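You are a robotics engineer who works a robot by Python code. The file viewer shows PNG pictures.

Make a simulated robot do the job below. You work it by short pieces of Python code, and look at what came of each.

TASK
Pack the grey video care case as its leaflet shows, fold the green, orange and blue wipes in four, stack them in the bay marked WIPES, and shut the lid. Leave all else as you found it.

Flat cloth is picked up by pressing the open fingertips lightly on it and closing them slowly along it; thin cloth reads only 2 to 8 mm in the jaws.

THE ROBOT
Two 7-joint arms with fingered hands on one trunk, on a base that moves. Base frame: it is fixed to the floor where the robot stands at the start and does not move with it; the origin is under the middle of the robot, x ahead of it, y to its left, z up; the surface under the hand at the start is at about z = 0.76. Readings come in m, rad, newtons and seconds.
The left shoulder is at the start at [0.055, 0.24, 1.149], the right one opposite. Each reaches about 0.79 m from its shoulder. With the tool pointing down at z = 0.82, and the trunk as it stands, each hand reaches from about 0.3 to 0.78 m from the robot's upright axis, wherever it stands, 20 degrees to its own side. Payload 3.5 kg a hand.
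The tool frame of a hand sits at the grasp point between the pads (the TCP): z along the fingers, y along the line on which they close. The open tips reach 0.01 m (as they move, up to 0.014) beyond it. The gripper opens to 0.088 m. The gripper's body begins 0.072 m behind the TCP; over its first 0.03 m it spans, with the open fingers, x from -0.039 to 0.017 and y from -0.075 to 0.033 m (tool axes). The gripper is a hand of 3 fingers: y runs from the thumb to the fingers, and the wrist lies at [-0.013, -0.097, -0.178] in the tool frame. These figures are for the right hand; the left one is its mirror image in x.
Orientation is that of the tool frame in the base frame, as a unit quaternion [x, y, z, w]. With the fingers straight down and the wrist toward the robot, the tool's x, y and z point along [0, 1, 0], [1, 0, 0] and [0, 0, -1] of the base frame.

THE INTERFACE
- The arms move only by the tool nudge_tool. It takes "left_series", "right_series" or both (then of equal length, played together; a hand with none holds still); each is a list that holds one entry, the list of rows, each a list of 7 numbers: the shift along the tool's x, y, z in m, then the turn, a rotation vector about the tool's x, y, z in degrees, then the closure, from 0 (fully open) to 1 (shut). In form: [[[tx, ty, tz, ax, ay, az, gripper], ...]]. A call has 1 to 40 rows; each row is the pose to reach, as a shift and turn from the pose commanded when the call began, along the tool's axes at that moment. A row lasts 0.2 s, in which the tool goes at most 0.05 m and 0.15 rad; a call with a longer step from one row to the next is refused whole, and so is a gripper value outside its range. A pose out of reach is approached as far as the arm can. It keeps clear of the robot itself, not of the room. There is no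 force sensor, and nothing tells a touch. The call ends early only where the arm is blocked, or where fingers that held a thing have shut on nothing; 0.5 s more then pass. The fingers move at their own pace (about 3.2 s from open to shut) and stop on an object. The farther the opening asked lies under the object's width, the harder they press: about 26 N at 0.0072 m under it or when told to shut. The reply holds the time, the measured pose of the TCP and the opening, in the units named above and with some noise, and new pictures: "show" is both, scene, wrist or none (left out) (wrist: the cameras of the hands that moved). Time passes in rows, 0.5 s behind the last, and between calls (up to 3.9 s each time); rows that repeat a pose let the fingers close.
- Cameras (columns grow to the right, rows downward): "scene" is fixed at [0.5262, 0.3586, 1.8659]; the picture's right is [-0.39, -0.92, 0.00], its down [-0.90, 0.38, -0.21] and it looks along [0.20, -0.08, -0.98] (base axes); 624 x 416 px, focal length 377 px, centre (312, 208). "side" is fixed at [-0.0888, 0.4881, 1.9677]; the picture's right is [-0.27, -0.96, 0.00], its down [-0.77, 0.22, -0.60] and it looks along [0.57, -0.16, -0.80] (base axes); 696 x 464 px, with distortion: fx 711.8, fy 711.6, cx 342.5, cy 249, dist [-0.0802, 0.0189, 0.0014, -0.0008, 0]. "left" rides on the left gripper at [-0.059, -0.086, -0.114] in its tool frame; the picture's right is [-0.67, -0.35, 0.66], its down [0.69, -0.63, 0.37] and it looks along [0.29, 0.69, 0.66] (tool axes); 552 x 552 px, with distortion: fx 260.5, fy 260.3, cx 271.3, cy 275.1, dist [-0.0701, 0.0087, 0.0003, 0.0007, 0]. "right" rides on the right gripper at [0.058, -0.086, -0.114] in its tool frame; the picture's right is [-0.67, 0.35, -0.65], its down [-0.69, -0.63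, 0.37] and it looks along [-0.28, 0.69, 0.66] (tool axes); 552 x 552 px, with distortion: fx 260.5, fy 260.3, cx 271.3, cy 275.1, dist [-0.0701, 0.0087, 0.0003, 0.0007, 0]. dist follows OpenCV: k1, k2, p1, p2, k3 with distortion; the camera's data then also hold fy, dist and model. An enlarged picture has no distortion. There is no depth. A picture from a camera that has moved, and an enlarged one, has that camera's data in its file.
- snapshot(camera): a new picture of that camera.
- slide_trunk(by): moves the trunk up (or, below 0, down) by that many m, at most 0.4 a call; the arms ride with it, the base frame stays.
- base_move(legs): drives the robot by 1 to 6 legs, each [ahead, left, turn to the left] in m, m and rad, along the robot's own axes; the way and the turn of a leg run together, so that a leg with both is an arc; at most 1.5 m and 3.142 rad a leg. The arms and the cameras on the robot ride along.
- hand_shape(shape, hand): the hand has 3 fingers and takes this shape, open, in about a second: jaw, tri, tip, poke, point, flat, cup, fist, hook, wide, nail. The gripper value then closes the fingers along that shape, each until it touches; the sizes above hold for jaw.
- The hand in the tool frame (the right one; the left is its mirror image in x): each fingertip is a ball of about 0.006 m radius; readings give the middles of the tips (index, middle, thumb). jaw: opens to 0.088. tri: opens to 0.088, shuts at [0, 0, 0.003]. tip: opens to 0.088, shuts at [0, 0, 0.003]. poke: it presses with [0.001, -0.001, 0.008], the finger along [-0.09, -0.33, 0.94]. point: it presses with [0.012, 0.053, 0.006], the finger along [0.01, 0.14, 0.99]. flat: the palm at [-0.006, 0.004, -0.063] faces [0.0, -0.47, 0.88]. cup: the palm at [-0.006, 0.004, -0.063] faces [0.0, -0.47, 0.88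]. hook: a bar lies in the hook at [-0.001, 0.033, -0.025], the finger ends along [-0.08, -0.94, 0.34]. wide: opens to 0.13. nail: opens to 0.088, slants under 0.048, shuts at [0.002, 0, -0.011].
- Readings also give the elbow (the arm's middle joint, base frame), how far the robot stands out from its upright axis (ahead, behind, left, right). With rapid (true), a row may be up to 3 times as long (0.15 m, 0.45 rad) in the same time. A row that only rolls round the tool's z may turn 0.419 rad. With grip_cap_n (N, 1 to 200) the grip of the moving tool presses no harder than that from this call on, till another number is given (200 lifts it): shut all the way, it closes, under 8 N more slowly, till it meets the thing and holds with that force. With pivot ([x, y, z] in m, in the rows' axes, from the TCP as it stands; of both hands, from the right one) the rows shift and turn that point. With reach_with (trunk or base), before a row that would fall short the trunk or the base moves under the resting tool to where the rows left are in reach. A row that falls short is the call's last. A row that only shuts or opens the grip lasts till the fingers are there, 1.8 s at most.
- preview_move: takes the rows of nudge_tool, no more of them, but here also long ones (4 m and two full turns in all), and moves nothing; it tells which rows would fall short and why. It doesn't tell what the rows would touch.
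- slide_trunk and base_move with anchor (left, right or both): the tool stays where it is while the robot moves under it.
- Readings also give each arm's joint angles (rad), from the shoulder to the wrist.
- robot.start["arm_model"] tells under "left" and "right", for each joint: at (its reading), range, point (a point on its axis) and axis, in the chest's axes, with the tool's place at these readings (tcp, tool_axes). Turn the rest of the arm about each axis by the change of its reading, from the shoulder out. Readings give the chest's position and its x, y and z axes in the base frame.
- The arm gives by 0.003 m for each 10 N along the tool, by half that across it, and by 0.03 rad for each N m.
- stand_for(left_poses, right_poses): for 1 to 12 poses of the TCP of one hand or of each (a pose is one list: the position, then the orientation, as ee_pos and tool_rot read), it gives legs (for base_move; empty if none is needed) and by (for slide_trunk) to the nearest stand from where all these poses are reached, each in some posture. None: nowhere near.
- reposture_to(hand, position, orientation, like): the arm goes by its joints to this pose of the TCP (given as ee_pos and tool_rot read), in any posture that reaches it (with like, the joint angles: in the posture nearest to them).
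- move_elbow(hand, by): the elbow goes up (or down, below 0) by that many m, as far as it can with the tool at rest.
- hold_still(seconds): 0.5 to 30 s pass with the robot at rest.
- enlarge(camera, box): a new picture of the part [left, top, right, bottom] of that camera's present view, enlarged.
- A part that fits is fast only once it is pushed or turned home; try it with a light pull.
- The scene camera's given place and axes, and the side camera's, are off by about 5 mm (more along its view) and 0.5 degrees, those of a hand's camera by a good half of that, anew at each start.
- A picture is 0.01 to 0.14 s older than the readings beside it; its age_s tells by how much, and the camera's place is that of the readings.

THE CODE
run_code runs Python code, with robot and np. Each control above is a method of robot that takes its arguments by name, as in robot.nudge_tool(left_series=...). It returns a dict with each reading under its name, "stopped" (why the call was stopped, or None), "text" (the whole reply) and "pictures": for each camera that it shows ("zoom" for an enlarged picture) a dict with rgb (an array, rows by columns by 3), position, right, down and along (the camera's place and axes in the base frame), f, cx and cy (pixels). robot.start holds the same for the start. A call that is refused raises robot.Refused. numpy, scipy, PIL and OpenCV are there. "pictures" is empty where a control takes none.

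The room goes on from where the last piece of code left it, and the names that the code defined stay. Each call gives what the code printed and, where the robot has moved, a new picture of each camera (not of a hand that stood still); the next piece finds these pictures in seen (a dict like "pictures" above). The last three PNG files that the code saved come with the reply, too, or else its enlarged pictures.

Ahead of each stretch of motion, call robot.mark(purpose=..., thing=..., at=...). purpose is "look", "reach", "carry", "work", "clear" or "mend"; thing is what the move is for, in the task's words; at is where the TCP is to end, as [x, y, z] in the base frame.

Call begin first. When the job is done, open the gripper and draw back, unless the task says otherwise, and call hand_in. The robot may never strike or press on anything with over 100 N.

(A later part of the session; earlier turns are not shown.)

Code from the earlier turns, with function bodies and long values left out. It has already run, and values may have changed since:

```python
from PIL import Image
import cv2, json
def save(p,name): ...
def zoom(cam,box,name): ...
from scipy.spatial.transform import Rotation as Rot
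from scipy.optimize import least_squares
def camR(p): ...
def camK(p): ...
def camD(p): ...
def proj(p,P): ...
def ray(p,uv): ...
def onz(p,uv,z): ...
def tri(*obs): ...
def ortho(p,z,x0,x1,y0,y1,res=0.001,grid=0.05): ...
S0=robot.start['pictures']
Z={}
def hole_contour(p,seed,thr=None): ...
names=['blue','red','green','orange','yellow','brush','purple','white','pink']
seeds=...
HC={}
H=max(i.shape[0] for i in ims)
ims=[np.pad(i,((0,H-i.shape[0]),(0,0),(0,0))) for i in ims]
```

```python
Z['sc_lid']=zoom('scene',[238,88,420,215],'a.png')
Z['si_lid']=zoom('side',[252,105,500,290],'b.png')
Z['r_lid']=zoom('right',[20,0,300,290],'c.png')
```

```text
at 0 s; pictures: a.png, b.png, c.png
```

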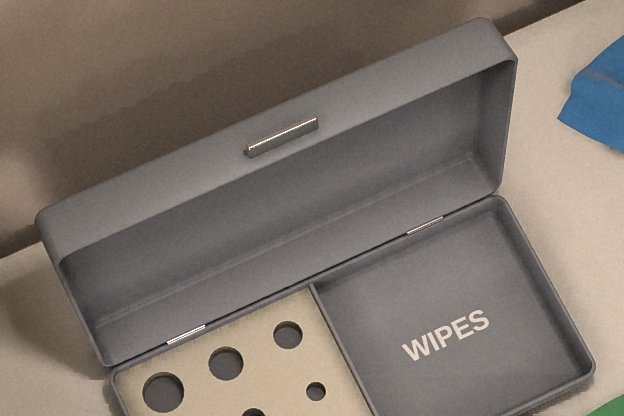

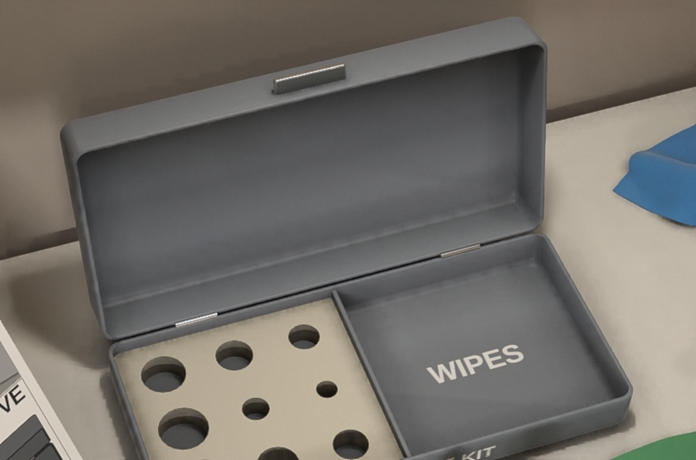

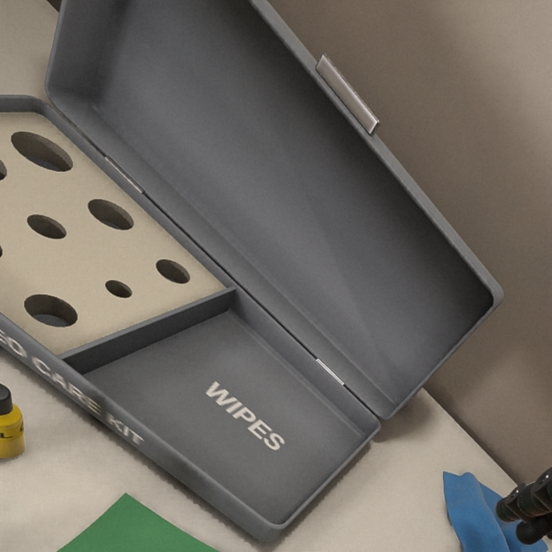

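```python
CAMOF={'sc':'scene','si':'side','l':'left','r':'right'}
for k in Z: Z[k]['cam']=CAMOF[k.split('_')[0]]
for k in S0: S0[k]['cam']=k
CORR={c:np.zeros(6) for c in ['scene','side','left','right']}
def corr(p,C=None):
    c=(C or CORR)[p['cam']]; R=camR(p); q=dict(p)
    q['position']=np.array(p['position'])+c[:3]@R
    R2=Rot.from_rotvec(c[3:]).as_matrix().T@R
    q['right'],q['down'],q['along']=R2; return q
OBS=[]  # (point id, picture, uv, sigma px)
def add(pid,k,uv,s=1.2): OBS.append((pid,Z[k] if isinstance(k,str) else k,np.array(uv,float),s))
PLANE={}
for (k,n),(pts,e) in HC.items():
    # centre of the circle: map to the plane, fit, map back
    P=np.array([onz(Z[k],u,0.785) for u in pts]); e2=cv2.fitEllipse((P[:,:2]*1000).astype(np.float32))
    add('h_'+n,k,proj(Z[k],[e2[0][0]/1000,e2[0][1]/1000,0.785]),0.6); PLANE['h_'+n]='foam'
for pid,o in {
 'gFL':[('sc_green',(106,152)),('si_green',(101.5,142.5)),('l_items',(226,291)),('r_g1',(262.5,284))],
 'gFR':[('sc_green',(327,41)),('si_green',(375.5,58.5)),('r_g2',(130,192.5))],
 'gNR':[('sc_green',(462,273)),('si_green',(542.5,318.5)),('r_g3',(248,509))],
 'gNL':[('sc_green',(234,394)),('si_green',(243,422.5))],
 'oFL':[('sc_green',(357.5,16.5)),('si_green',(413.5,37)),('r_g2',(190,216))],
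 'oNL':[('sc_green',(477,254)),('si_green',(561,299)),('r_g3',(350,481))],
 'oFR':[('sc_R',(500,315)),('si_R',(620,372)),('r_g2',(452,432))],
 'tFR':[('sc_R',(327,21)),('si_R',(375.5,37.5))]}.items():
    PLANE[pid]='table'
    for k,uv in o: add(pid,k,uv)
for pid,o in {
 'b1':[('sc_R',(93.5,219)),('si_R',(47.5,216)),('r_R',(185,66))],
 'b2':[('sc_R',(230,320)),('si_R',(230,338)),('r_R',(172,274))],
 'b3':[('sc_R',(247,112)),('si_R',(264,120)),('r_R',(364,199))],
 'pinktop':[('sc_R',(232,351)),('si_R',(220,349)),('r_R',(147.5,256.5))],
 'latchR':[('sc_lid',(317,118)),('si_lid',(345,65)),('r_lid',(380,122))],
 'latchL':[('sc_lid',(249,149)),('si_lid',(276,80)),('r_lid',(325,54))],
 }.items():
    for k,uv in o: add(pid,k,uv,2.0)
def BA(verbose=True):
    global CORR,PT,ZP
    ids=sorted(set(o[0] for o in OBS)); cams=list(CORR)
    P0=[]
    for i in ids:
        oo=[(corr(o[1]),o[2]) for o in OBS if o[0]==i]
        P0.append(tri(*oo)[0] if len(oo)>1 else onz(*oo[0],0.76))
    x0=np.r_[np.concatenate([CORR[c] for c in cams]),0.76,0.785,np.ravel(P0)]
    groups={}
    for o in OBS: groups.setdefault(id(o[1]),[]).append(o)
    def f(x):
        C={c:x[6*i:6*i+6] for i,c in enumerate(cams)}; zp={'table':x[24],'foam':x[25]}; P=x[26:].reshape(-1,3); r=[]
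        for g in groups.values():
            q=corr(g[0][1],C); uv=proj(q,P[[ids.index(o[0]) for o in g]])
            r+=list(((uv-np.array([o[2] for o in g]))/np.array([o[3] for o in g])[:,None]).ravel())
        for c in cams:
            s=(0.004,0.004,0.007,0.007,0.007,0.007) if c in('scene','side') else (0.002,0.002,0.003,0.004,0.004,0.004)
            r+=list(C[c]/s)
        for i,n in enumerate(ids):
            if n in PLANE: r.append((P[i,2]-zp[PLANE[n]])/(0.001 if PLANE[n]=='table' else 0.0001))
        return np.array(r)
    s=least_squares(f,x0,loss='soft_l1',f_scale=2,x_scale=0.001)
    x=s.x; CORR={c:x[6*i:6*i+6] for i,c in enumerate(cams)}; ZP={'table':x[24],'foam':x[25]}; PT=dict(zip(ids,x[26:].reshape(-1,3)))
    cov=np.linalg.inv(s.jac.T@s.jac); sd=np.sqrt(np.diag(cov))
    if verbose:
        print('cost',s.cost,len(s.fun),ZP,sd[24:26])
        for c in cams: print(c,CORR[c][:3]*1000,np.degrees(CORR[c][3:]))
        for i,n in enumerate(ids): print(n,PT[n],(sd[26+3*i:29+3*i]*1000).round(1),[round(float(np.linalg.norm(proj(corr(o[1]),PT[n])-o[2])),1) for o in OBS if o[0]==n])
BA()
for n in names:
    print(n,[np.round(np.mean(cv2.fitEllipse((np.array([onz(corr(Z[k]),u,ZP['foam']) for u in HC[k,n][0]])[:,:2]*1000).astype(np.float32))[1]),1) for k in seeds if (k,n) in HC])
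```

```text
cost 9.881513330201393 187 {'table': np.float64(0.7618788567697141), 'foam': np.float64(0.7883363214781314)} [0.0037 0.0034]
scene [ 0.0349 -2.22   -4.9621] [ 0.0232  0.0541 -0.0741]
side [-1.3971 -2.3469  3.4353] [ 0.3545 -0.3365  0.2247]
left [ 0.7413 -0.1882  2.8774] [-0.1652  0.0903 -0.0402]
right [-0.4506  0.7054 -4.8387] [ 0.1467 -0.07    0.0753]
b1 [ 0.8893 -0.1122  0.7606] [5.  2.9 5.2] [0.7, 0.3, 0.2]
b2 [ 0.7311 -0.193   0.7644] [4.4 3.6 6.1] [0.3, 3.1, 2.4]
b3 [ 0.9376 -0.322   0.7611] [5.8 4.5 5.9] [0.2, 0.5, 0.4]
gFL [0.6031 0.0796 0.762 ] [2.7 1.8 3.6] [0.9, 0.5, 0.9, 1.2]
gFR [ 0.6182 -0.1689  0.762 ] [3.  2.6 3.8] [0.6, 0.4, 0.2]
gNL [0.3514 0.0668 0.7616] [2.2 1.9 3.8] [0.7, 0.6]
gNR [ 0.3665 -0.1821  0.7617] [2.4 2.6 3.8] [0.9, 0.5, 0.3]
h_blue [0.7786 0.3414 0.7883] [3.4 2.1 3.4] [0.1, 0.0, 0.1, 0.1]
h_brush [0.7261 0.2149 0.7883] [3.2 1.8 3.4] [0.2, 0.1, 0.2, 0.1]
h_green [0.7841 0.2175 0.7883] [3.4 1.9 3.4] [0.0, 0.1, 0.2, 0.1]
h_orange [0.7206 0.3389 0.7883] [3.2 2.  3.4] [0.1, 0.0, 0.0]
h_pink [0.6681 0.2124 0.7883] [2.9 1.7 3.4] [0.1, 0.0, 0.1, 0.1]
h_purple [0.6626 0.3363 0.7883] [2.9 2.  3.4] [0.1, 0.1]
h_red [0.7813 0.2795 0.7883] [3.4 2.  3.4] [0.0, 0.0, 0.1, 0.1]
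h_white [0.6653 0.2744 0.7883] [2.9 1.8 3.4] [0.0, 0.1, 0.0]
h_yellow [0.7234 0.2769 0.7883] [3.2 1.9 3.4] [0.1, 0.0, 0.2, 0.1]
latchL [0.881  0.2135 0.9953] [3.9 2.1 3. ] [1.0, 0.6, 0.7]
latchR [0.8836 0.1561 0.995 ] [4.  2.1 3. ] [0.1, 0.7, 0.8]
oFL [ 0.6292 -0.2085  0.7622] [3.1 2.8 3.8] [1.0, 0.3, 0.6]
oFR [ 0.6266 -0.4572  0.7619] [3.4 4.1 3.8] [0.2, 0.1, 0.3]
oNL [ 0.3769 -0.2029  0.762 ] [2.4 2.7 3.8] [0.6, 0.3, 0.2]
pinktop [ 0.6923 -0.1543  0.8147] [3.9 3.  5.2] [0.5, 0.8, 0.4]
tFR [ 1.001  -0.4554  0.7617] [5.2 4.4 3.8] [0.5, 0.4]
blue [np.float64(37.6), np.float64(37.5), np.float64(37.3), np.float64(37.6)]
red [np.float64(31.7), np.float64(31.6), np.float64(31.2), np.float64(31.6)]
green [np.float64(26.6), np.float64(26.6), np.float64(26.2), np.float64(26.6)]
orange [np.float64(41.5), np.float64(41.5), np.float64(41.3)]
yellow [np.float64(22.6), np.float64(22.6), np.float64(22.3), np.float64(22.7)]
brush [np.float64(17.6), np.float64(17.6), np.float64(17.4), np.float64(17.7)]
purple [np.float64(49.4), np.float64(49.3)]
white [np.float64(34.6), np.float64(34.6), np.float64(34.3)]
pink [np.float64(29.2), np.float64(29.2), np.float64(29.0), np.float64(29.2)]
at 0 s; pictures: none, as the robot has not moved
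```

```python
def zoomat(cam,P,half,cur=None):
    p=(cur or {}).get(cam) or (seen.get(cam) if 'seen' in globals() and seen else None) or S0[cam]
    p=dict(p); p['cam']=cam
    u,v=proj(corr(p),P); h,w=p['rgb'].shape[:2]
    box=[max(0,u-half),max(0,v-half),min(w,u+half),min(h,v+half)]
    q=robot.enlarge(camera=cam,box=[float(b) for b in box])['pictures']['zoom']; q['cam']=cam; return q
def crop(q,P,half=110,scale=1.5):
    u,v=proj(corr(q),P); u=int(u)-half; v=int(v)-half
    im=np.array(Image.fromarray(q['rgb']).crop((u,v,u+2*half,v+2*half)).resize((int(2*half*scale),)*2,Image.BICUBIC))
    r=dict(q); r['rgb']=im; r['f']=q['f']*scale; r['cx']=(q['cx']-u+0.5)*scale-0.5; r['cy']=(q['cy']-v+0.5)*scale-0.5
    if 'fy' in q: r['fy']=q['fy']*scale
    return r
def montage(ims,cols,name):
    H=max(i.shape[0] for i in ims); W=max(i.shape[1] for i in ims)
    ims=[np.pad(i,((0,H-i.shape[0]),(0,W-i.shape[1]),(0,0))) for i in ims]
    while len(ims)%cols: ims.append(np.zeros_like(ims[0]))
    Image.fromarray(np.vstack([np.hstack(ims[i:i+cols]) for i in range(0,len(ims),cols)])).save(name)
IT0={'green':(0.488,0.10),'yellow':(0.57,0.148),'pink':(0.69,-0.135),'blue':(0.715,-0.235),'red':(0.71,-0.40),'orange':(0.83,-0.31),'white':(0.83,-0.39),'brush':(0.965,-0.29)}
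ZI={}
for n,xy in IT0.items():
    P=[*xy,0.795]
    ZI[n]=[crop(zoomat('scene',P,30),P,90,1.67),crop(zoomat('side',P,30),P,140,1.073)]
montage([q['rgb'] for n in list(IT0)[:4] for q in ZI[n]],4,'a.png')
montage([q['rgb'] for n in list(IT0)[4:] for q in ZI[n]],4,'b.png')
```

```text
at 0 s; pictures: a.png, b.png
```

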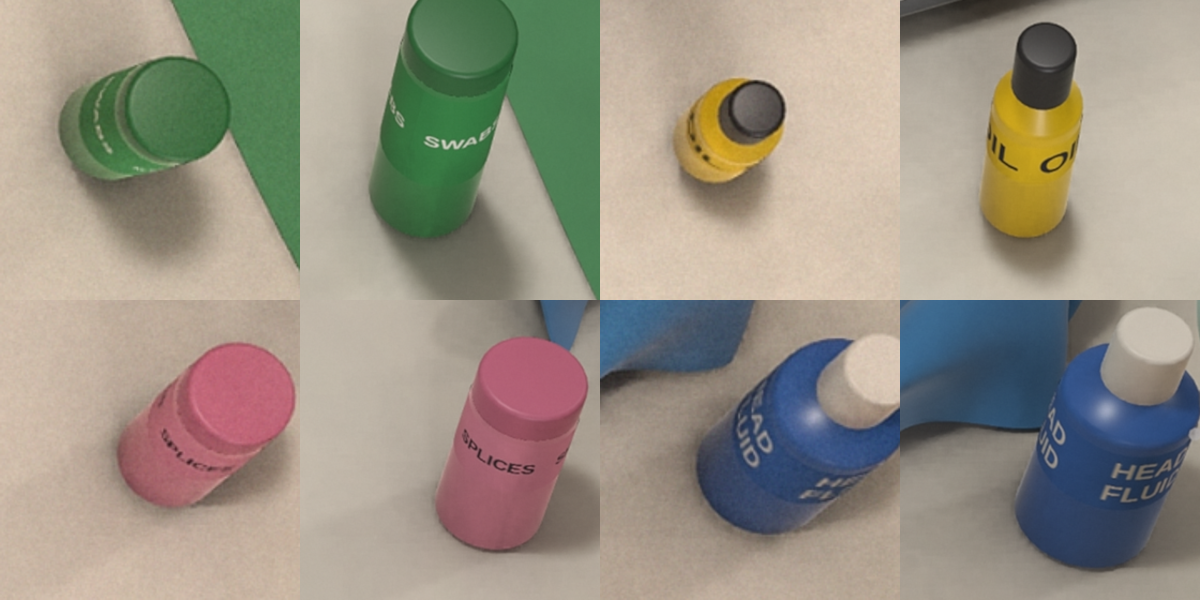

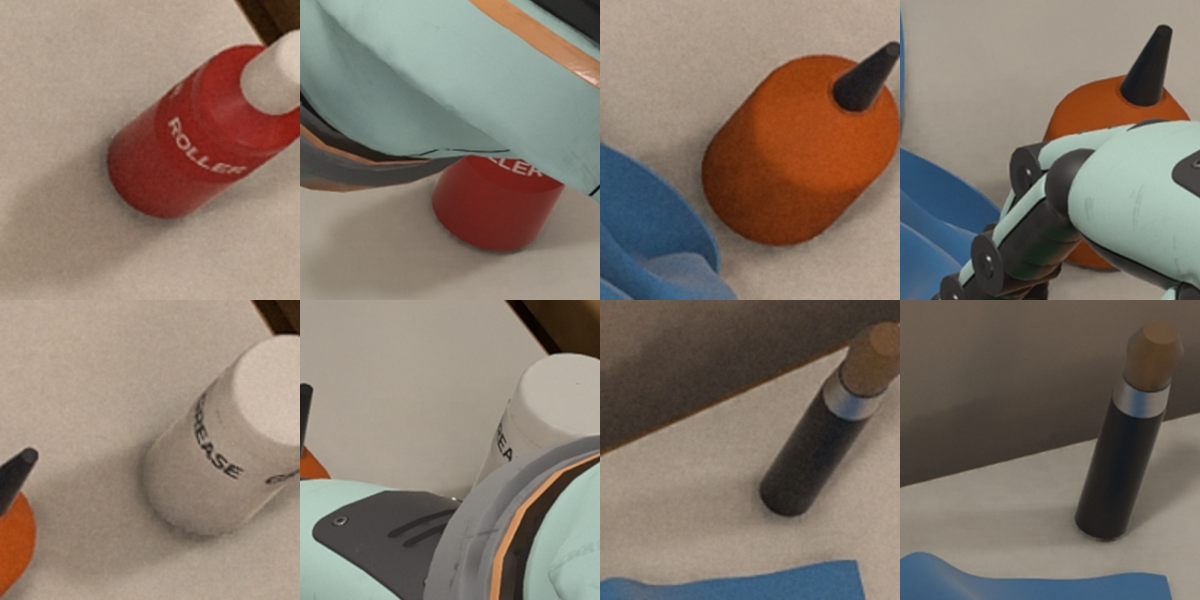

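```python
ZT=ZP['table']
def fitc(P):
    P=np.array(P)[:,:2]; A=np.c_[2*P,np.ones(len(P))]; s=np.linalg.lstsq(A,(P**2).sum(1),rcond=None)[0]
    return s[:2],np.sqrt(s[2]+s[0]**2+s[1]**2)
clicks={
'green':([(59,130),(66,155),(85,174),(110,180),(70,98)],[(70,190),(80,218),(105,234),(130,237),(160,226),(176,205)],(179,108),(163,32)),
'yellow':([(74,135),(78,160),(95,177),(115,182),(140,172)],[(80,200),(90,223),(110,235),(130,237),(155,228),(168,208)],(158,109),(147,45)),
'pink':([(118,150),(123,178),(145,200),(170,207),(195,200)],[(135,200),(146,230),(170,247),(195,251),(225,241),(243,220)],(242,92),(233,79)),
'blue':([(97,160),(104,195),(130,223),(165,234),(200,226)],[(116,205),(128,240),(160,263),(195,269),(235,258),(258,232)],(285,73),(255,36)),
'red':([(107,160),(113,190),(135,211),(165,219),(190,212)],[(132,200),(143,230),(170,248),(200,253),(228,243),(245,222)],None,None),
'orange':([(102,172),(110,208),(140,237),(178,246),(215,236)],[],(291,49),(263,30)),
'white':([(141,165),(148,197),(175,225),(210,236),(238,228)],[],None,None),
'brush':([(160,190),(165,205),(178,215),(192,216),(206,208)],[(176,218),(182,232),(197,240),(213,240),(226,230)],(283,36),(259,33))}
IT={}
for n,(a,b,ta,tb) in clicks.items():
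    qa,qb=[corr(q) for q in ZI[n]]
    pts=[onz(qa,u,ZT+0.001) for u in a]+[onz(qb,u,ZT+0.001) for u in b]
    c,r=fitc(pts); s=f'{n} base {c} dia {2*r:.4f} sc {fitc(pts[:len(a)])} '
    if b: s+=f'si {fitc(pts[len(a):])}'
    if ta: s+=f' top {tri((qa,ta),(qb,tb))}'
    print(s); IT[n]=dict(xy=c,d=2*r)
print('red top',tri((corr(Z['sc_R']),(469,229)),(corr(Z['r_R']),(447,480)),(corr(Z['r_g2']),(527,284))))
print('white top',tri((corr(Z['sc_R']),(401,142)),(corr(Z['si_R']),(463,146))))
```

```text
green base [0.4957 0.0996] dia 0.0251 sc (array([0.4958, 0.1001]), np.float64(0.012178438872015498)) si (array([0.4956, 0.0996]), np.float64(0.012533960961375372)) top (array([0.4961, 0.0991, 0.8346]), [0.0002, 0.0002])
yellow base [0.5772 0.1494] dia 0.0211 sc (array([0.5773, 0.1499]), np.float64(0.0100087539640972)) si (array([0.577 , 0.1494]), np.float64(0.010634735300959106)) top (array([0.5773, 0.1494, 0.8308]), [0.0001, 0.0001])
pink base [ 0.6912 -0.1533] dia 0.0275 sc (array([ 0.6913, -0.1526]), np.float64(0.013007785515869218)) si (array([ 0.6908, -0.1532]), np.float64(0.01380803310819439)) top (array([ 0.6921, -0.1543,  0.815 ]), [0.0001, 0.0001])
blue base [ 0.7144 -0.2537] dia 0.0372 sc (array([ 0.7143, -0.2526]), np.float64(0.017615087945047073)) si (array([ 0.714 , -0.2536]), np.float64(0.018571674748255666)) top (array([ 0.7128, -0.2516,  0.8382]), [0.0001, 0.0001])
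red base [ 0.7101 -0.4226] dia 0.0297 sc (array([ 0.71  , -0.4214]), np.float64(0.013884260487330876)) si (array([ 0.7097, -0.4226]), np.float64(0.014832003531706283))
orange base [ 0.8287 -0.3304] dia 0.0381 sc (array([ 0.8287, -0.3304]), np.float64(0.019043471342292687))  top (array([ 0.8296, -0.3311,  0.8368]), [0.0003, 0.0003])
white base [ 0.8263 -0.4219] dia 0.0345 sc (array([ 0.8263, -0.4219]), np.float64(0.01726876825533325)) 
brush base [ 0.9622 -0.3123] dia 0.0147 sc (array([ 0.9626, -0.3118]), np.float64(0.007068669691830491)) si (array([ 0.9617, -0.3124]), np.float64(0.007408988629786263)) top (array([ 0.9657, -0.3145,  0.8338]), [0.0004, 0.0004])
red top (array([ 0.7111, -0.4252,  0.8299]), [0.0006, 0.0005, 0.0001])
white top (array([ 0.8261, -0.4219,  0.8124]), [0.0003, 0.0003])
at 0 s; pictures: none, as the robot has not moved
```

```python
pz=zoom('scene',[360,290,624,416],'c.png'); pz['cam']='scene'
montage([ortho(corr(pz),z,-0.1,0.4,-0.25,0.25,res=0.00125) for z in (0.25,0.6,0.7,0.8,0.85,0.9)],3,'a.png')
def st(r):
    global ST
    ST=r; return r
ST=robot.start
def pose(h): return np.array(ST[h+'_ee_pos']),Rot.from_quat(ST[h+'_tool_rot'])
def Rdown(yaw=0,pitch=0,roll=0):
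    # yaw: direction of tool y (thumb->fingers) from +x ; pitch>0: fingers point away (toward tool y); roll about tool y
    return Rot.from_euler('z',yaw,degrees=True)*Rot.from_matrix(np.array([[0,1,0],[1,0,0],[0,0,-1]]).T)*Rot.from_euler('x',-pitch,degrees=True)*Rot.from_euler('y',roll,degrees=True)
def row(p0,R0,p,R,g): return [*R0.inv().apply(np.array(p)-p0),*np.degrees((R0.inv()*R).as_rotvec()),g]
p0,R0=pose('right')
for p,R in [([0.963-0.1,-0.313,0.81],Rdown(-10)),([0.963-0.1,-0.313,0.81],Rdown(-10,15)),([0.83-0.1,-0.42,0.80],Rdown(-20)),([0.78-0.1,0.34,0.81],Rdown(40))]:
    r=robot.preview_move(right_series=[[[float(v) for v in row(p0,R0,p,R,0)]]]); print(r['text'],'\n')
print(Rdown(0,15).apply([0,0,1]))
```

```text
right hand would fall short: row 1 (row 1: joint 7 at its end (1 is at the shoulder); short by 0.157 m and 0.052 rad; no clear posture reaches the last pose from here; it does with the base 0.1 m ahead and 0.0 to the left and the trunk moved by -0.15; with reach_with the robot looks for a place from which the rows are in reach)
right fingertips at the last pose, as now bent (base frame): [[0.911, -0.317, 0.809], [0.91, -0.331, 0.808], [0.813, -0.305, 0.81]] 

right hand would fall short: row 1 (row 1: the arm is stretched; short by 0.122 m and 0.087 rad; the last pose is in reach with the trunk moved by -0.15 m; with reach_with the robot looks for a place from which the rows are in reach)
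right fingertips at the last pose, as now bent (base frame): [[0.91, -0.317, 0.822], [0.909, -0.331, 0.821], [0.815, -0.305, 0.797]] 

right hand would fall short: row 1 (row 1: joint 7 at its end (1 is at the shoulder); short by 0.033 m and 0.017 rad; the last pose is in reach with the trunk moved by -0.1 m; with reach_with the robot looks for a place from which the rows are in reach)
right fingertips at the last pose, as now bent (base frame): [[0.777, -0.432, 0.799], [0.773, -0.446, 0.798], [0.682, -0.403, 0.8]] 

right hand would fall short: row 1 (row 1: the arm is stretched; short by 0.206 m and 0.279 rad; no clear posture reaches the last pose from here; it does with the base 0.141 m ahead and 0.141 to the left and the trunk moved by -0.15; with reach_with the robot looks for a place from which the rows are in reach)
right fingertips at the last pose, as now bent (base frame): [[0.713, 0.375, 0.811], [0.723, 0.365, 0.81], [0.641, 0.308, 0.812]] 

[ 0.2588  0.     -0.9659]
at 0 s; pictures: scene, side, c.png, a.png
```

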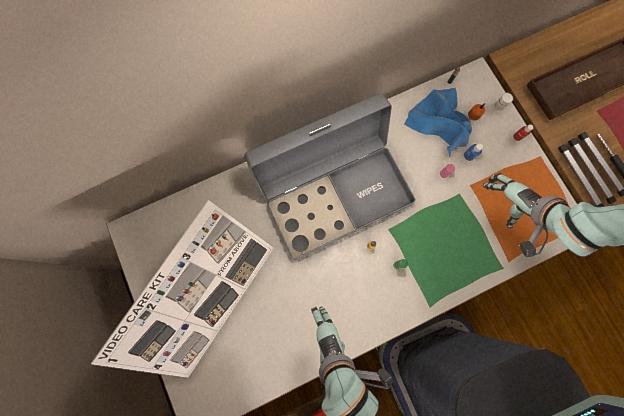

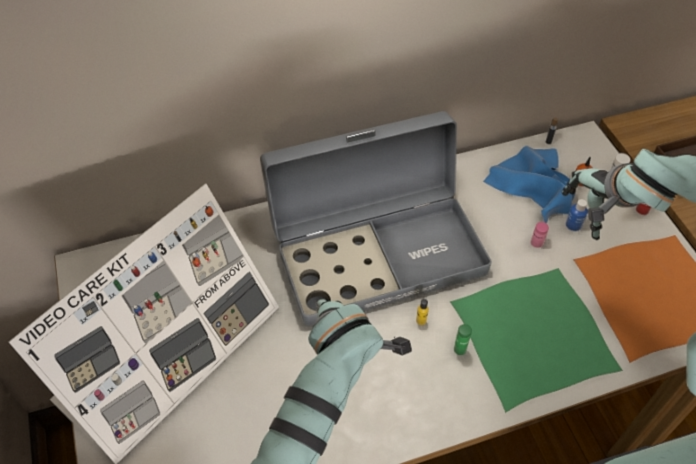

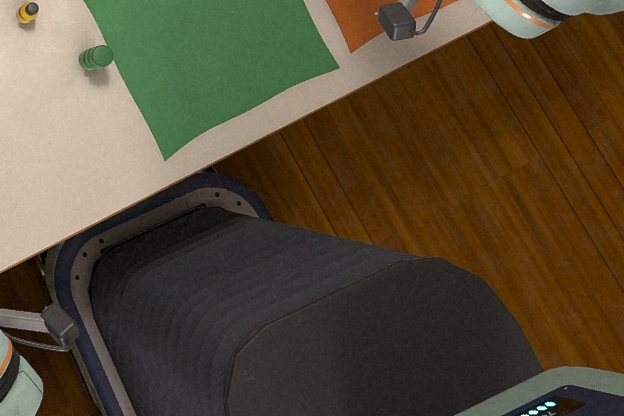

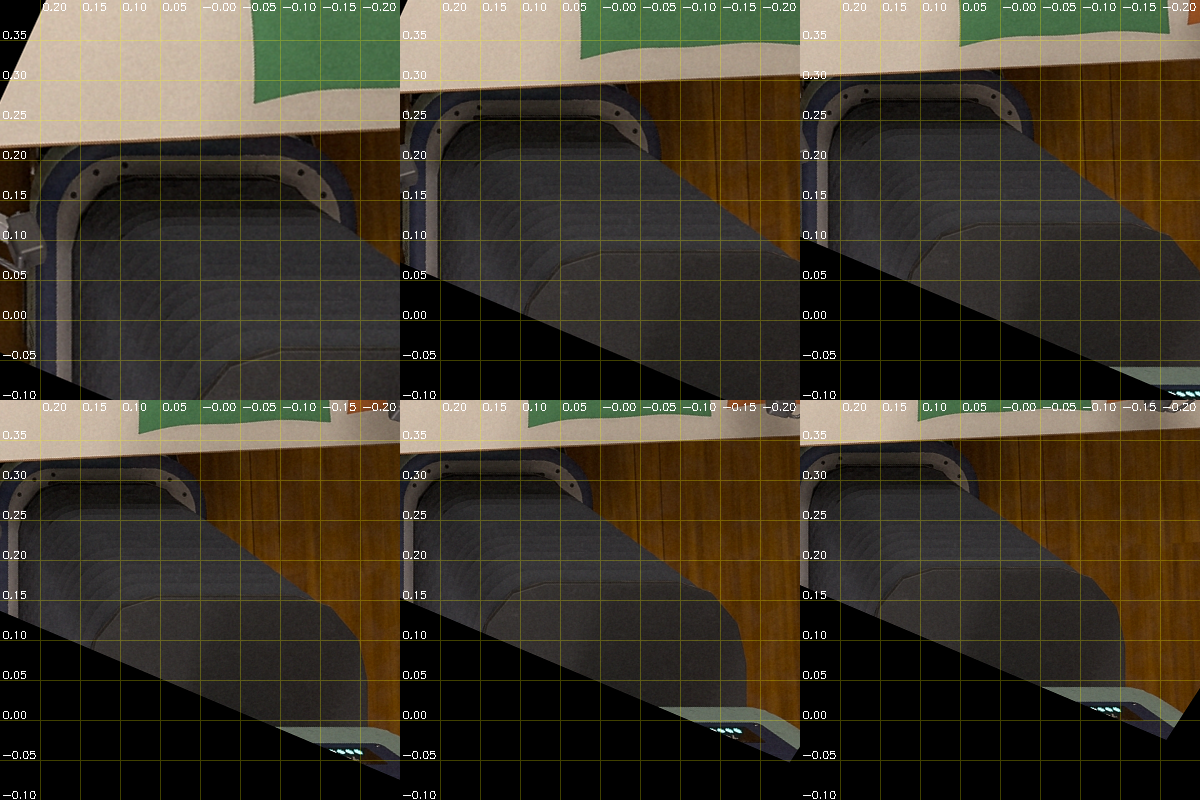

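```python
AM=robot.start['arm_model']
def fk(h,q,chestp,chestR,allp=False):
    m=AM[h]; R=np.eye(3); t=np.zeros(3); pts=[];axs=[]
    for i in range(7):
        a=np.array(m['axis'][i]); a/=np.linalg.norm(a); p=np.array(m['point'][i])
        pts.append(R@p+t); axs.append(R@a)
        Ri=Rot.from_rotvec(a*(q[i]-m['at'][i])).as_matrix(); t=R@(p-Ri@p)+t; R=R@Ri
    P=chestp+chestR@(R@np.array(m['tcp'])+t); RR=chestR@R@np.array(m['tool_axes']).T
    if allp: return P,RR,chestp+np.array(pts)@chestR.T,np.array(axs)@chestR.T
    return P,RR
def chest(r=None):
    r=r or ST; return np.array(r['chest position']),np.array(r['chest axes']).T
for h in ('left','right'):
    o=fk(h,ST[h+'_joint angles'],*chest(),True); print(o[0],ST[h+'_ee_pos'],o[2][3],ST[h+'_elbow'])
robot.mark(purpose='reach',thing='green swabs bottle',at=[0.496,0.099,0.82])
r=st(robot.slide_trunk(by=-0.15)); print(r['text'])
```

```text
[0.4291 0.3575 1.0248] [0.4316, 0.3584, 1.0218] [0.1085 0.5376 1.1332] [0.108, 0.538, 1.133]
[ 0.5339 -0.0971  1.0601] [0.537, -0.0957, 1.0578] [ 0.3303 -0.3758  1.238 ] [0.33, -0.376, 1.238]
time: 2.5
left_ee_pos: [0.4322, 0.3583, 0.8724]
left_tool_rot: [0.706, 0.708, -0.001, 0.0]
left_grip_width: 0.0877
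left_shape: jaw
left_fingertips: [[-0.0053, 0.0491, 0.0019], [0.0092, 0.0499, 0.0027], [0.0001, -0.0506, 0.0013]]
left_joint angles: [-0.223, 1.517, 0.932, 2.403, 1.852, -1.602, 1.248]
left_elbow: [0.113, 0.543, 0.978]
right_ee_pos: [0.5382, -0.0959, 0.9093]
right_tool_rot: [0.709, 0.705, -0.004, -0.001]
right_grip_width: 0.0877
right_shape: jaw
right_fingertips: [[0.0054, 0.0496, 0.0022], [-0.0081, 0.0502, 0.0025], [0.0003, -0.0504, 0.0008]]
right_joint angles: [2.213, 1.147, -1.44, 2.138, -2.353, 1.71, -2.136]
right_elbow: [0.374, -0.388, 1.107]
trunk travel left (down, up): [-0.08, 0.375]
robot x, y, heading: [0.002, 0.0008, -0.001]
stands out: [0.6, 0.24, 0.61, 0.45]
chest position: [0.0846, 0.001, 0.9829]
chest axes: [[0.9304, -0.0004, -0.3665], [0.0, 1.0, -0.001], [0.3665, 0.0009, 0.9304]]
at 3 s; pictures: scene, right, left, side
```

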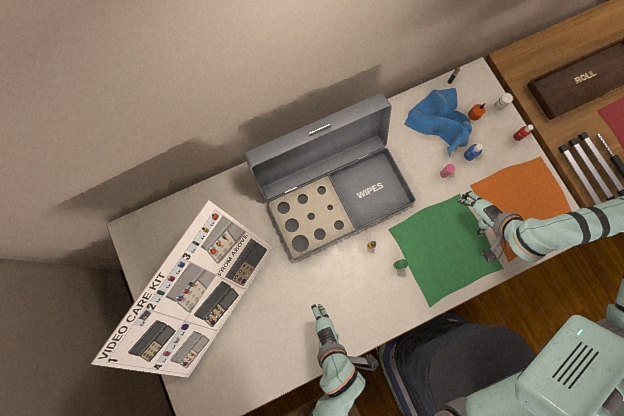

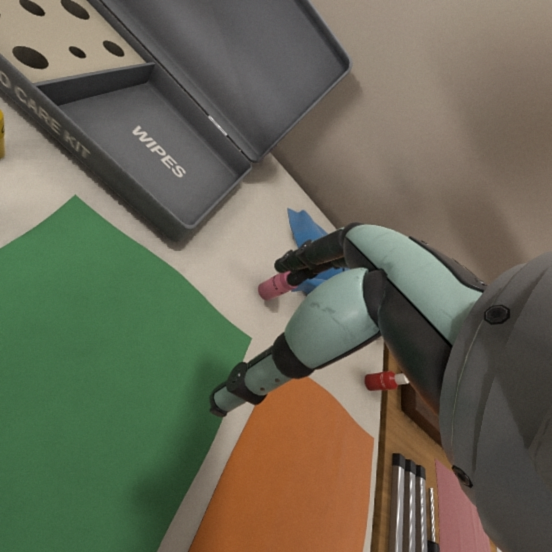

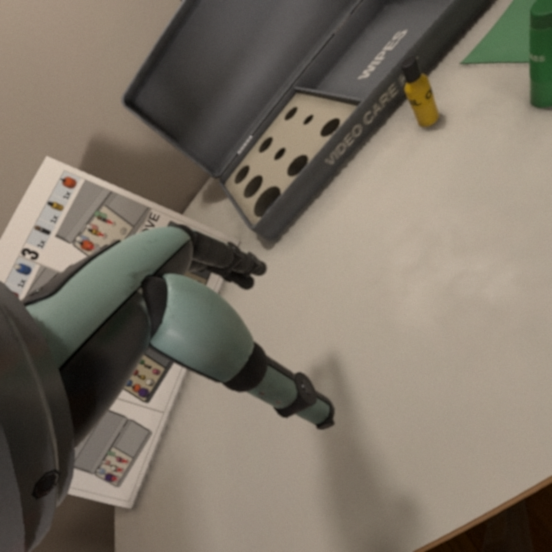

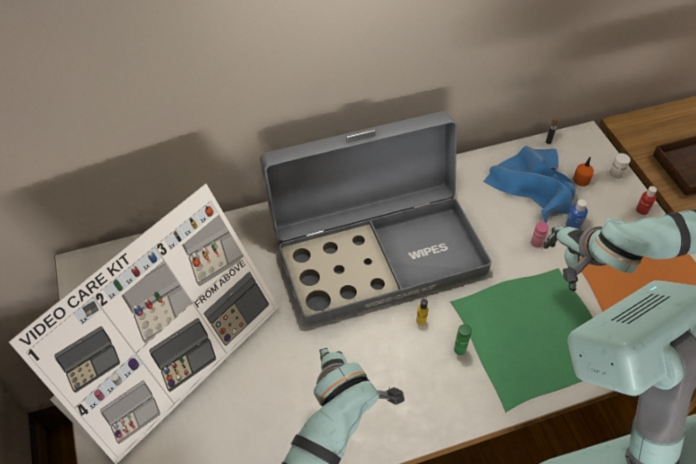

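```python
def cur(cam):
    p=robot.snapshot(camera=cam)['pictures'][cam]; p['cam']=cam; return p
def zm(cam,box):
    q=robot.enlarge(camera=cam,box=[float(b) for b in box])['pictures']['zoom']; q['cam']=cam; return q
pz=zm('scene',[360,270,624,416]); 
montage([ortho(corr(pz),z,-0.1,0.4,-0.25,0.25,res=0.00125) for z in (0.7,0.75,0.8)],3,'a.png')
Z['l2_foam']=zm('left',[215,70,375,230]); Z['r2_foam']=zm('right',[0,0,140,140])
Z['r2_a']=zm('right',[30,150,130,250]);Z['r2_b']=zm('right',[200,290,300,390]);Z['r2_c']=zm('right',[320,350,420,460]);Z['l2_a']=zm('left',[390,0,552,150])
def draw(q,pts,col=(255,0,0)):
    im=q['rgb'].copy(); qq=corr(q)
    for P in pts:
        u,v=proj(qq,P)
        if abs(u)<5000: cv2.drawMarker(im,(int(round(u)),int(round(v))),col,cv2.MARKER_CROSS,7,1)
    return im
montage([draw(Z[k],PT.values()) for k in ('l2_foam','r2_foam','l2_a','r2_a')],2,'b.png')
montage([draw(Z[k],PT.values()) for k in ('r2_b','r2_c')],2,'c.png')
```

```text
at 3 s; pictures: a.png, b.png, c.png
```

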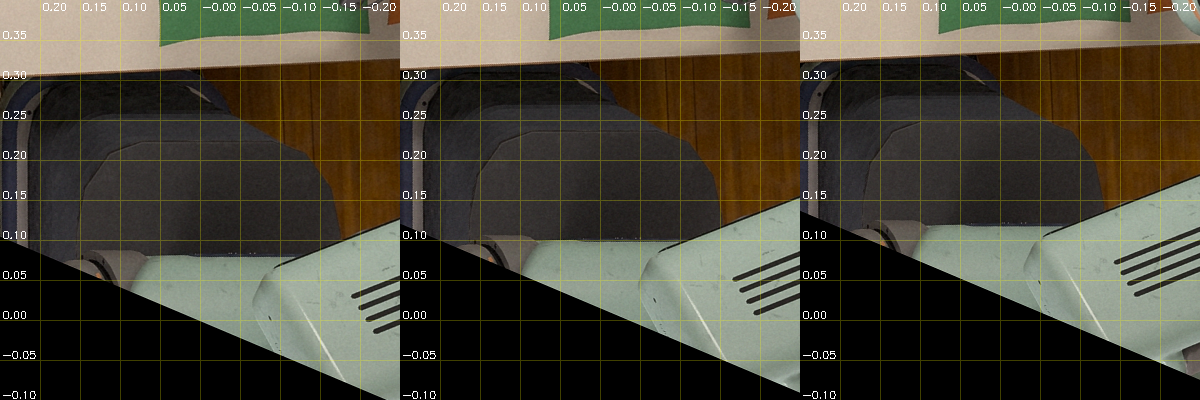

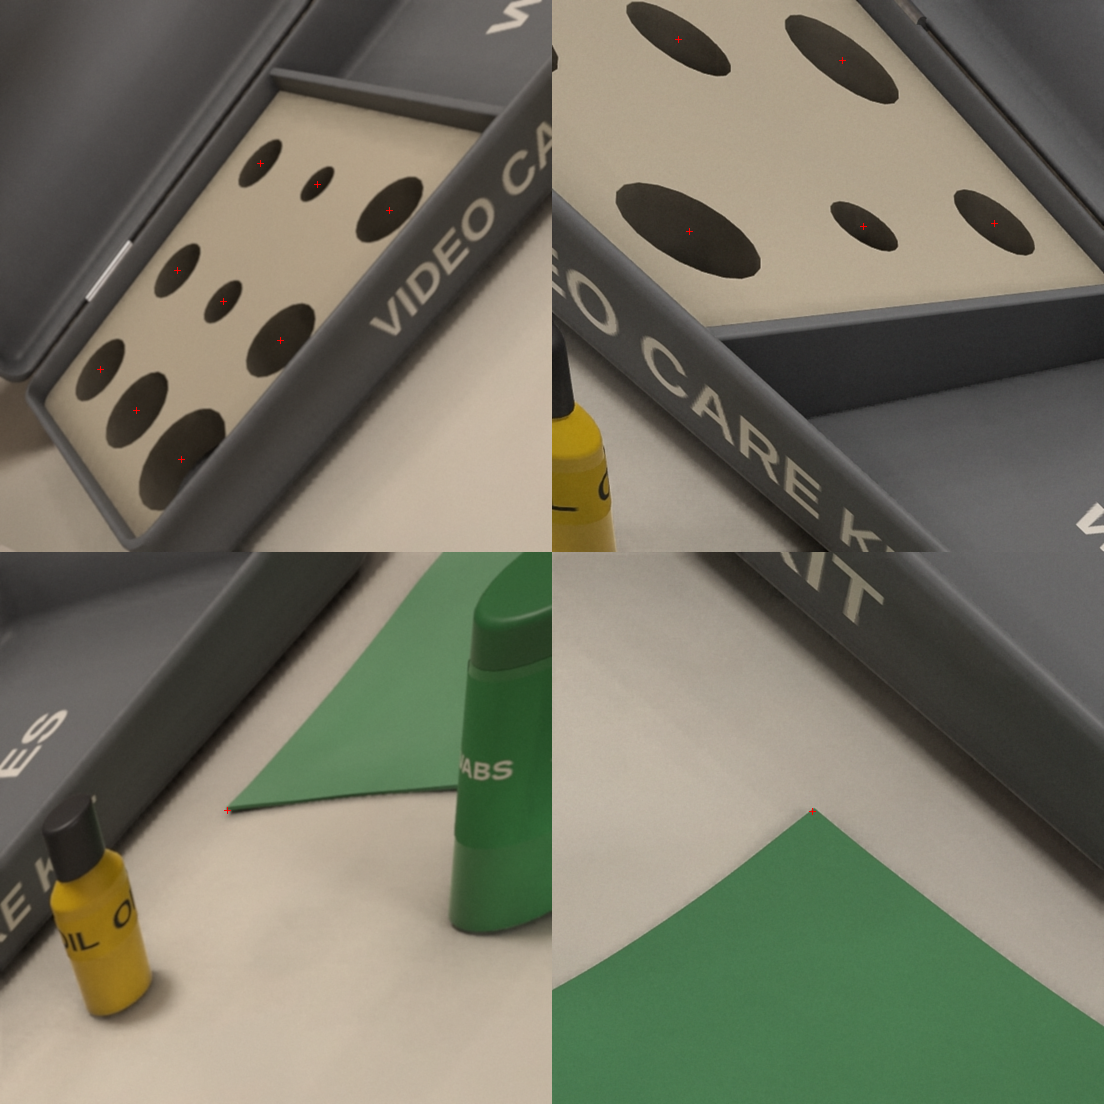

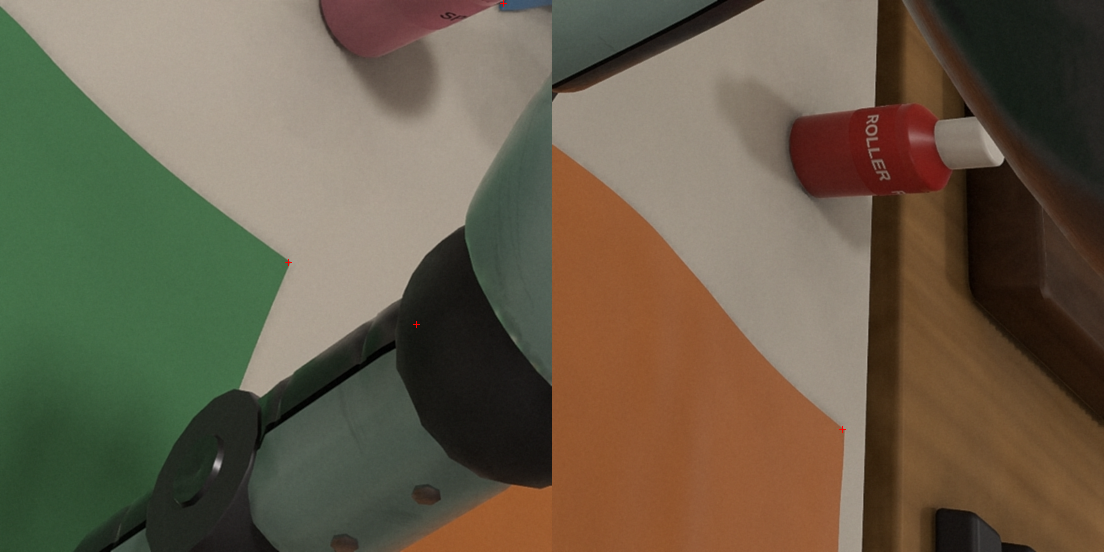

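```python
def add_holes(q,which=None,thr=None,sig=0.7,show=None):
    qq=corr(q); im=q['rgb'].copy(); got={}
    for n in (which or names):
        uv=proj(qq,PT['h_'+n]); 
        a=np.linspace(0,2*np.pi,60,endpoint=False); dirs=np.c_[np.cos(a),np.sin(a),0*a]
        t=np.arange(-0.004,0.004,0.0001); r0=HD[n]/2
        P=PT['h_'+n]+dirs[:,None,:]*(r0+t)[None,:,None]
        U=proj(qq,P).astype(np.float32)
        g=cv2.GaussianBlur(q['rgb'][...,0].astype(np.float32),(0,0),0.8)
        v=cv2.remap(g,U[...,0],U[...,1],cv2.INTER_LINEAR,borderValue=np.nan)
        gr=np.gradient(v,axis=1); ok=~np.isnan(v).any(1); 
        if ok.sum()<40: continue
        gr=cv2.GaussianBlur(np.nan_to_num(gr),(9,1),2); j=gr.argmax(1); ok&=(np.nan_to_num(v[:,-1])-np.nan_to_num(v[:,0])>25)
        pts=P[np.arange(60),j][ok]
        if len(pts)<30: continue
        for it in range(4):
            c,r=fitc(pts); e=np.abs(np.linalg.norm(pts[:,:2]-c,axis=1)-r); pts=pts[e<max(0.0004,2*np.median(e))]
        if len(pts)<25: continue
        got[n]=(c,r,len(pts))
        if sig: add('h_'+n,q,proj(qq,[*c,PT['h_'+n][2]]),sig)
    return got
HD=dict(blue=.0376,red=.0316,green=.0266,orange=.0415,yellow=.0226,brush=.0176,purple=.0494,white=.0346,pink=.0292)
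print(add_holes(Z['l2_foam'],[n for n in names if n!='purple'])); print(add_holes(Z['r2_foam'],['red','green','yellow','brush','pink']))
add('gFL','r2_a',(262,256),1.5); add('gFL','l2_a',(227,255),1.5); add('gFR','r2_b',(290,261),1.5); add('oFR','r2_c',(292,429),1.5)
BA()
LIM={h:np.array(AM[h]['range']) for h in AM}
def ik(h,P,R,cp,cR,q0,iters=60,qref=None,w=0.02):
    q=np.array(q0,float); R=R.as_matrix() if isinstance(R,Rot) else R; lo,hi=LIM[h].T
    for it in range(iters):
        p,r,pts,ax=fk(h,q,cp,cR,True)
        e=np.r_[P-p,0.3*Rot.from_matrix(R@r.T).as_rotvec()]
        J=np.vstack([np.cross(ax,p-pts).T,0.3*ax.T])
        Ji=J.T@np.linalg.inv(J@J.T+1e-4*np.eye(6)); dq=Ji@e
        if qref is not None and it<iters-10: dq+=(np.eye(7)-Ji@J)@(0.2*(qref-q))
        dq*=min(1,0.3/max(abs(dq).max(),1e-9)); q=np.clip(q+dq,lo+0.03,hi-0.03)
        if qref is None and np.linalg.norm(e)<2e-4: break
    p,r,pts,ax=fk(h,q,cp,cR,True)
    return q,np.linalg.norm(np.r_[P-p,0.3*Rot.from_matrix(R@r.T).as_rotvec()]),pts
def chest_at(x,y,th,r=None):
    r=r or ST; cp,cR=chest(r); bx,by,bt=r['robot x, y, heading']
    Rz=Rot.from_euler('z',th-bt).as_matrix(); return Rz@(cp-[bx,by,0])+[x,y,0],Rz@cR
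for (x,y,th) in [(0.06,0.05,35),(0.06,0.0,35),(0.06,0.0,45),(0.08,0.05,20)]:
    cp,cR=chest_at(x,y,np.radians(th)); print((x,y,th),'shoulder',fk('right',ST['right_joint angles'],cp,cR,True)[2][1])
    sh=fk('right',ST['right_joint angles'],cp,cR,True)[2][1]
    for n,P in dict(green=[.496,.099,.82],brush=[.963,-.313,.81],red=[.71,-.423,.80],white=[.826,-.422,.80],hblue=[.779,.341,.81],hgreen=[.784,.217,.82],hpurple=[.663,.336,.80]).items():
        out=[]
        for yaw in (-30,-15,0,15,30,45,60):
            q,e,pts=ik('right',np.array(P),Rdown(yaw),cp,cR,[1.7,1.0,-1.2,1.5,-2,1.6,-1.8]); out.append('%4.0f'%(e*1000))
        print('  ',n,out)
```

```text
{'blue': (array([0.7792, 0.3418]), np.float64(0.018541133246515542), 56), 'red': (array([0.7821, 0.2797]), np.float64(0.01555552832647933), 58), 'green': (array([0.785 , 0.2175]), np.float64(0.013034490648738399), 58), 'orange': (array([0.7211, 0.3392]), np.float64(0.020520199533482584), 57), 'yellow': (array([0.724 , 0.2771]), np.float64(0.011118582712054063), 57), 'brush': (array([0.7268, 0.215 ]), np.float64(0.008603570953648502), 58), 'white': (array([0.6659, 0.2745]), np.float64(0.01714457311536704), 52), 'pink': (array([0.6687, 0.2124]), np.float64(0.014482112835167102), 60)}
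{'red': (array([0.7822, 0.2797]), np.float64(0.015865255126895704), 60), 'green': (array([0.7849, 0.2177]), np.float64(0.013363564629353918), 60), 'yellow': (array([0.724 , 0.2771]), np.float64(0.01140053767698644), 47), 'brush': (array([0.7267, 0.2151]), np.float64(0.008878553876340121), 60), 'pink': (array([0.6685, 0.2125]), np.float64(0.014690395810016143), 60)}
cost 11.922743167120395 221 {'table': np.float64(0.7641601028685698), 'foam': np.float64(0.7898424089670464)} [0.0021 0.0019]
scene [ 0.088  -1.6447 -4.3866] [ 0.0357  0.0802 -0.0706]
side [-1.5901 -1.9691  4.8707] [ 0.3808 -0.312   0.2018]
left [ 0.9181 -0.9792  2.1934] [-0.1882  0.0318 -0.0165]
right [-1.0146  0.4323 -6.1023] [0.173  0.0361 0.0654]
b1 [ 0.888  -0.1116  0.7627] [3.7 2.5 4.1] [0.6, 0.4, 0.1]
b2 [ 0.7302 -0.1922  0.7664] [3.6 3.  5.3] [0.3, 3.2, 2.4]
b3 [ 0.936  -0.3208  0.7637] [4.5 3.7 4.9] [0.2, 0.5, 0.4]
gFL [0.6024 0.0799 0.7642] [2.1 1.5 2. ] [0.9, 0.5, 1.9, 0.8, 0.5, 0.6]
gFR [ 0.6174 -0.1682  0.7642] [2.3 1.7 2.2] [0.5, 0.5, 0.2, 0.1]
gNL [0.3512 0.0672 0.7638] [2.1 1.7 2.3] [0.8, 0.7]
gNR [ 0.3665 -0.1811  0.7639] [2.2 1.6 2.3] [0.8, 0.6, 0.2]
h_blue [0.7777 0.341  0.7898] [2.2 1.7 1.9] [0.1, 0.1, 0.0, 0.1, 0.3]
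h_brush [0.7253 0.2148 0.7899] [2.1 1.6 1.9] [0.1, 0.2, 0.2, 0.1, 0.0, 0.1]
h_green [0.7832 0.2174 0.7899] [2.1 1.7 1.9] [0.1, 0.1, 0.1, 0.2, 0.1, 0.3]
h_orange [0.7198 0.3385 0.7898] [2.1 1.7 1.9] [0.1, 0.1, 0.1, 0.1]
h_pink [0.6673 0.2122 0.7898] [2.1 1.6 1.9] [0.1, 0.1, 0.1, 0.1, 0.1, 0.3]
h_purple [0.6619 0.3359 0.7898] [2.1 1.6 1.9] [0.2, 0.1]
h_red [0.7804 0.2792 0.7898] [2.2 1.7 1.9] [0.1, 0.1, 0.2, 0.2, 0.1, 0.3]
h_white [0.6646 0.2741 0.7898] [2.1 1.6 1.9] [0.1, 0.1, 0.1, 0.0]
h_yellow [0.7226 0.2766 0.7898] [2.1 1.7 1.9] [0.0, 0.0, 0.2, 0.2, 0.1, 0.2]
latchL [0.8797 0.2136 0.9966] [2.5 2.  2.3] [0.8, 0.6, 0.5]
latchR [0.8823 0.1563 0.9964] [2.6 2.  2.4] [0.1, 0.8, 0.7]
oFL [ 0.6284 -0.2076  0.7644] [2.4 1.8 2.3] [0.9, 0.3, 0.5]
oFR [ 0.6258 -0.4556  0.7645] [2.7 2.2 2.2] [0.3, 0.2, 0.1, 0.5]
oNL [ 0.3768 -0.2018  0.7642] [2.2 1.6 2.3] [0.6, 0.5, 0.3]
pinktop [ 0.6915 -0.1537  0.8165] [3.2 2.5 4.4] [0.6, 0.9, 0.4]
tFR [ 0.9995 -0.454   0.764 ] [3.2 2.8 2.3] [0.4, 0.4]
(0.06, 0.05, 35) shoulder [ 0.3102 -0.0578  0.9929]
   green ['  42', '  82', ' 124', ' 165', ' 195', ' 199', ' 169']
   brush ['  57', ' 148', ' 283', ' 401', ' 486', ' 521', ' 665']
   red ['   0', '  35', ' 192', ' 367', ' 586', ' 883', ' 928']
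   white ['   0', ' 108', '1088', ' 528', ' 671', ' 682', ' 126']
   hblue ['   0', '   0', '   0', '   0', '   0', '   0', '  69']
   hgreen ['   0', '   0', '   0', '   0', '   0', '   0', '  80']
   hpurple ['   0', '   0', '   0', '   0', '   0', '   0', '   0']
(0.06, 0.0, 35) shoulder [ 0.3102 -0.1078  0.9929]
   green ['   0', '  12', '  49', '  84', ' 110', ' 119', ' 106']
   brush ['   0', '  78', ' 228', ' 368', ' 438', ' 509', ' 592']
   red ['   0', '   0', ' 109', ' 262', ' 440', ' 640', ' 922']
   white ['   0', '  14', ' 181', '1042', ' 600', ' 703', ' 761']
   hblue ['  27', '   2', '   0', '   0', '   0', '   0', ' 105']
   hgreen ['   0', '   0', '   0', '   0', '   0', '   0', '  70']
   hpurple ['   0', '   0', '   0', '   0', '   0', '   0', '   0']
(0.06, 0.0, 45) shoulder [ 0.3251 -0.0627  0.9929]
   green ['  44', '  84', ' 127', ' 172', ' 213', ' 230', ' 203']
   brush ['   0', ' 124', ' 277', ' 394', ' 537', ' 533', ' 666']
   red ['  17', '  77', ' 167', ' 273', ' 451', ' 727', ' 802']
   white ['   0', '  80', ' 260', ' 483', ' 760', ' 865', ' 905']
   hblue ['   0', '   0', '   0', '   0', '   0', '   0', '  41']
   hgreen ['   0', '   0', '   0', '   0', '   0', '   0', '  53']
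   hpurple ['   0', '   0', '   0', '   0', '   0', '   0', '   0']
(0.08, 0.05, 20) shoulder [ 0.2937 -0.1189  0.9929]
   green ['   0', '   0', '  22', '  54', '  76', '  81', '  66']
   brush ['  34', '  66', ' 224', ' 330', ' 428', ' 575', ' 617']
   red ['   0', '   0', ' 102', ' 270', ' 448', ' 662', ' 787']
   white ['   0', '   6', ' 175', ' 363', ' 550', ' 647', ' 669']
   hblue ['  45', '  25', '   2', '   0', '   0', '  16', ' 177']
   hgreen ['   0', '   0', '   0', '   0', '   0', '   0', ' 101']
   hpurple ['   0', '   0', '   0', '   0', '   0', '   0', '   0']
at 3 s; pictures: none, as the robot has not moved
```

```python
rng=np.random.default_rng(0)
def rv2m(a,t):
    K=np.array([[0,-a[2],a[1]],[a[2],0,-a[0]],[-a[1],a[0],0]]); return np.eye(3)+np.sin(t)*K+(1-np.cos(t))*K@K
_AX={h:np.array(AM[h]['axis'])/np.linalg.norm(AM[h]['axis'],axis=1)[:,None] for h in AM}
_PT={h:np.array(AM[h]['point']) for h in AM}
_TA={h:Rot.from_matrix(np.array(AM[h]['tool_axes']).T).as_matrix() for h in AM}
def fk(h,q,chestp,chestR,allp=False):
    m=AM[h]; R=np.eye(3); t=np.zeros(3); pts=np.zeros((7,3));axs=np.zeros((7,3))
    for i in range(7):
        a=_AX[h][i]; p=_PT[h][i]; pts[i]=R@p+t; axs[i]=R@a
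        Ri=rv2m(a,q[i]-m['at'][i]); t=R@(p-Ri@p)+t; R=R@Ri
    P=chestp+chestR@(R@np.array(m['tcp'])+t); RR=chestR@R@_TA[h]
    if allp: return P,RR,chestp+pts@chestR.T,axs@chestR.T
    return P,RR
def sols(h,P,R,cp,cR,n=12):
    out=[]
    for i in range(n):
        lo,hi=LIM[h].T; q0=rng.uniform(lo+0.3,hi-0.3); q0[0]=rng.uniform(0,2.5); q0[3]=1.3
        q,e,pts=ik(h,np.array(P),R,cp,cR,q0,iters=50,qref=(lo+hi)/2)
        if e<0.002: out.append((float(np.min(np.minimum(q-lo,hi-q))),q,pts[3]))
    return sorted(out,key=lambda s:-s[0])
import time
t=time.time()
cp,cR=chest_at(0.06,0.0,np.radians(30))
for n,P in dict(green=[.496,.099,.82],brush=[.963,-.313,.81],red=[.71,-.423,.80],hblue=[.779,.341,.81]).items():
    for yaw in (-60,-30,0,30,60):
        s=sols('right',P,Rdown(yaw),cp,cR,10)
        best={}
        for m,q,el in s: best.setdefault(q[5]>0,(round(m,2),q.round(2).tolist(),el.round(2).tolist()))
        print(n,yaw,list(best.values()))
print(time.time()-t)
```

```text
green -60 [(0.29, [2.68, 0.67, -2.18, 2.12, -1.58, 1.67, -0.58], [0.5, -0.02, 1.2]), (0.13, [2.21, 0.84, -1.66, 2.13, 2.73, -2.36, -2.14], [0.58, -0.06, 1.09])]
green -30 [(0.15, [2.82, 0.65, -2.26, 2.31, -1.75, 1.41, -0.72], [0.47, -0.03, 1.23])]
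green 0 []
green 30 []
green 60 []
brush -60 []
brush -30 [(0.23, [1.48, 1.1, 0.4, 0.26, 0.3, -1.3, 0.69], [0.59, -0.21, 0.97])]
brush 0 []
brush 30 []
brush 60 []
red -60 [(0.7, [1.76, 0.57, 1.82, 1.8, 1.59, 1.28, 2.3], [0.59, -0.06, 0.95]), (0.19, [0.44, 2.38, -1.01, 1.79, 1.72, -0.78, 2.0], [0.43, -0.33, 1.16])]
red -30 [(0.73, [-0.31, 1.12, 0.99, 1.78, 1.39, -1.73, 1.29], [0.35, -0.43, 0.89]), (0.56, [2.08, 0.81, 2.01, 1.8, 1.71, 1.22, 1.47], [0.6, -0.11, 1.05])]
red 0 [(0.75, [-0.41, 1.12, 1.06, 1.66, 1.66, -1.44, 0.54], [0.34, -0.44, 0.9]), (0.5, [2.3, 1.08, 2.07, 1.66, 1.46, 1.34, 0.9], [0.57, -0.18, 1.11])]
red 30 [(0.48, [1.68, 1.02, 1.95, 1.42, -0.07, -2.38, -1.08], [0.6, -0.2, 0.98]), (0.27, [0.36, 2.29, -1.31, 1.43, 0.41, 0.91, 1.14], [0.44, -0.34, 1.14])]
red 60 [(0.48, [-0.08, 1.27, 0.97, 1.08, 2.39, -2.04, -0.51], [0.41, -0.42, 0.91]), (0.44, [0.28, 2.12, -1.16, 1.09, 0.0, 1.43, 0.77], [0.46, -0.36, 1.1])]
hblue -60 []
hblue -30 []
hblue 0 []
hblue 30 [(0.48, [1.7, 0.08, 0.17, 0.64, 0.32, -1.53, 0.74], [0.51, 0.08, 0.92]), (0.35, [2.11, 0.44, -1.93, 0.66, -1.65, 0.98, -2.65], [0.55, 0.04, 1.03])]
hblue 60 [(0.47, [1.75, 0.17, 0.22, 0.51, 0.66, -1.45, 0.09], [0.53, 0.06, 0.94]), (0.24, [2.03, 0.47, -1.76, 0.52, -1.29, 0.94, 2.76], [0.55, 0.03, 1.01])]
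2.542959451675415
at 3 s; pictures: none, as the robot has not moved
```

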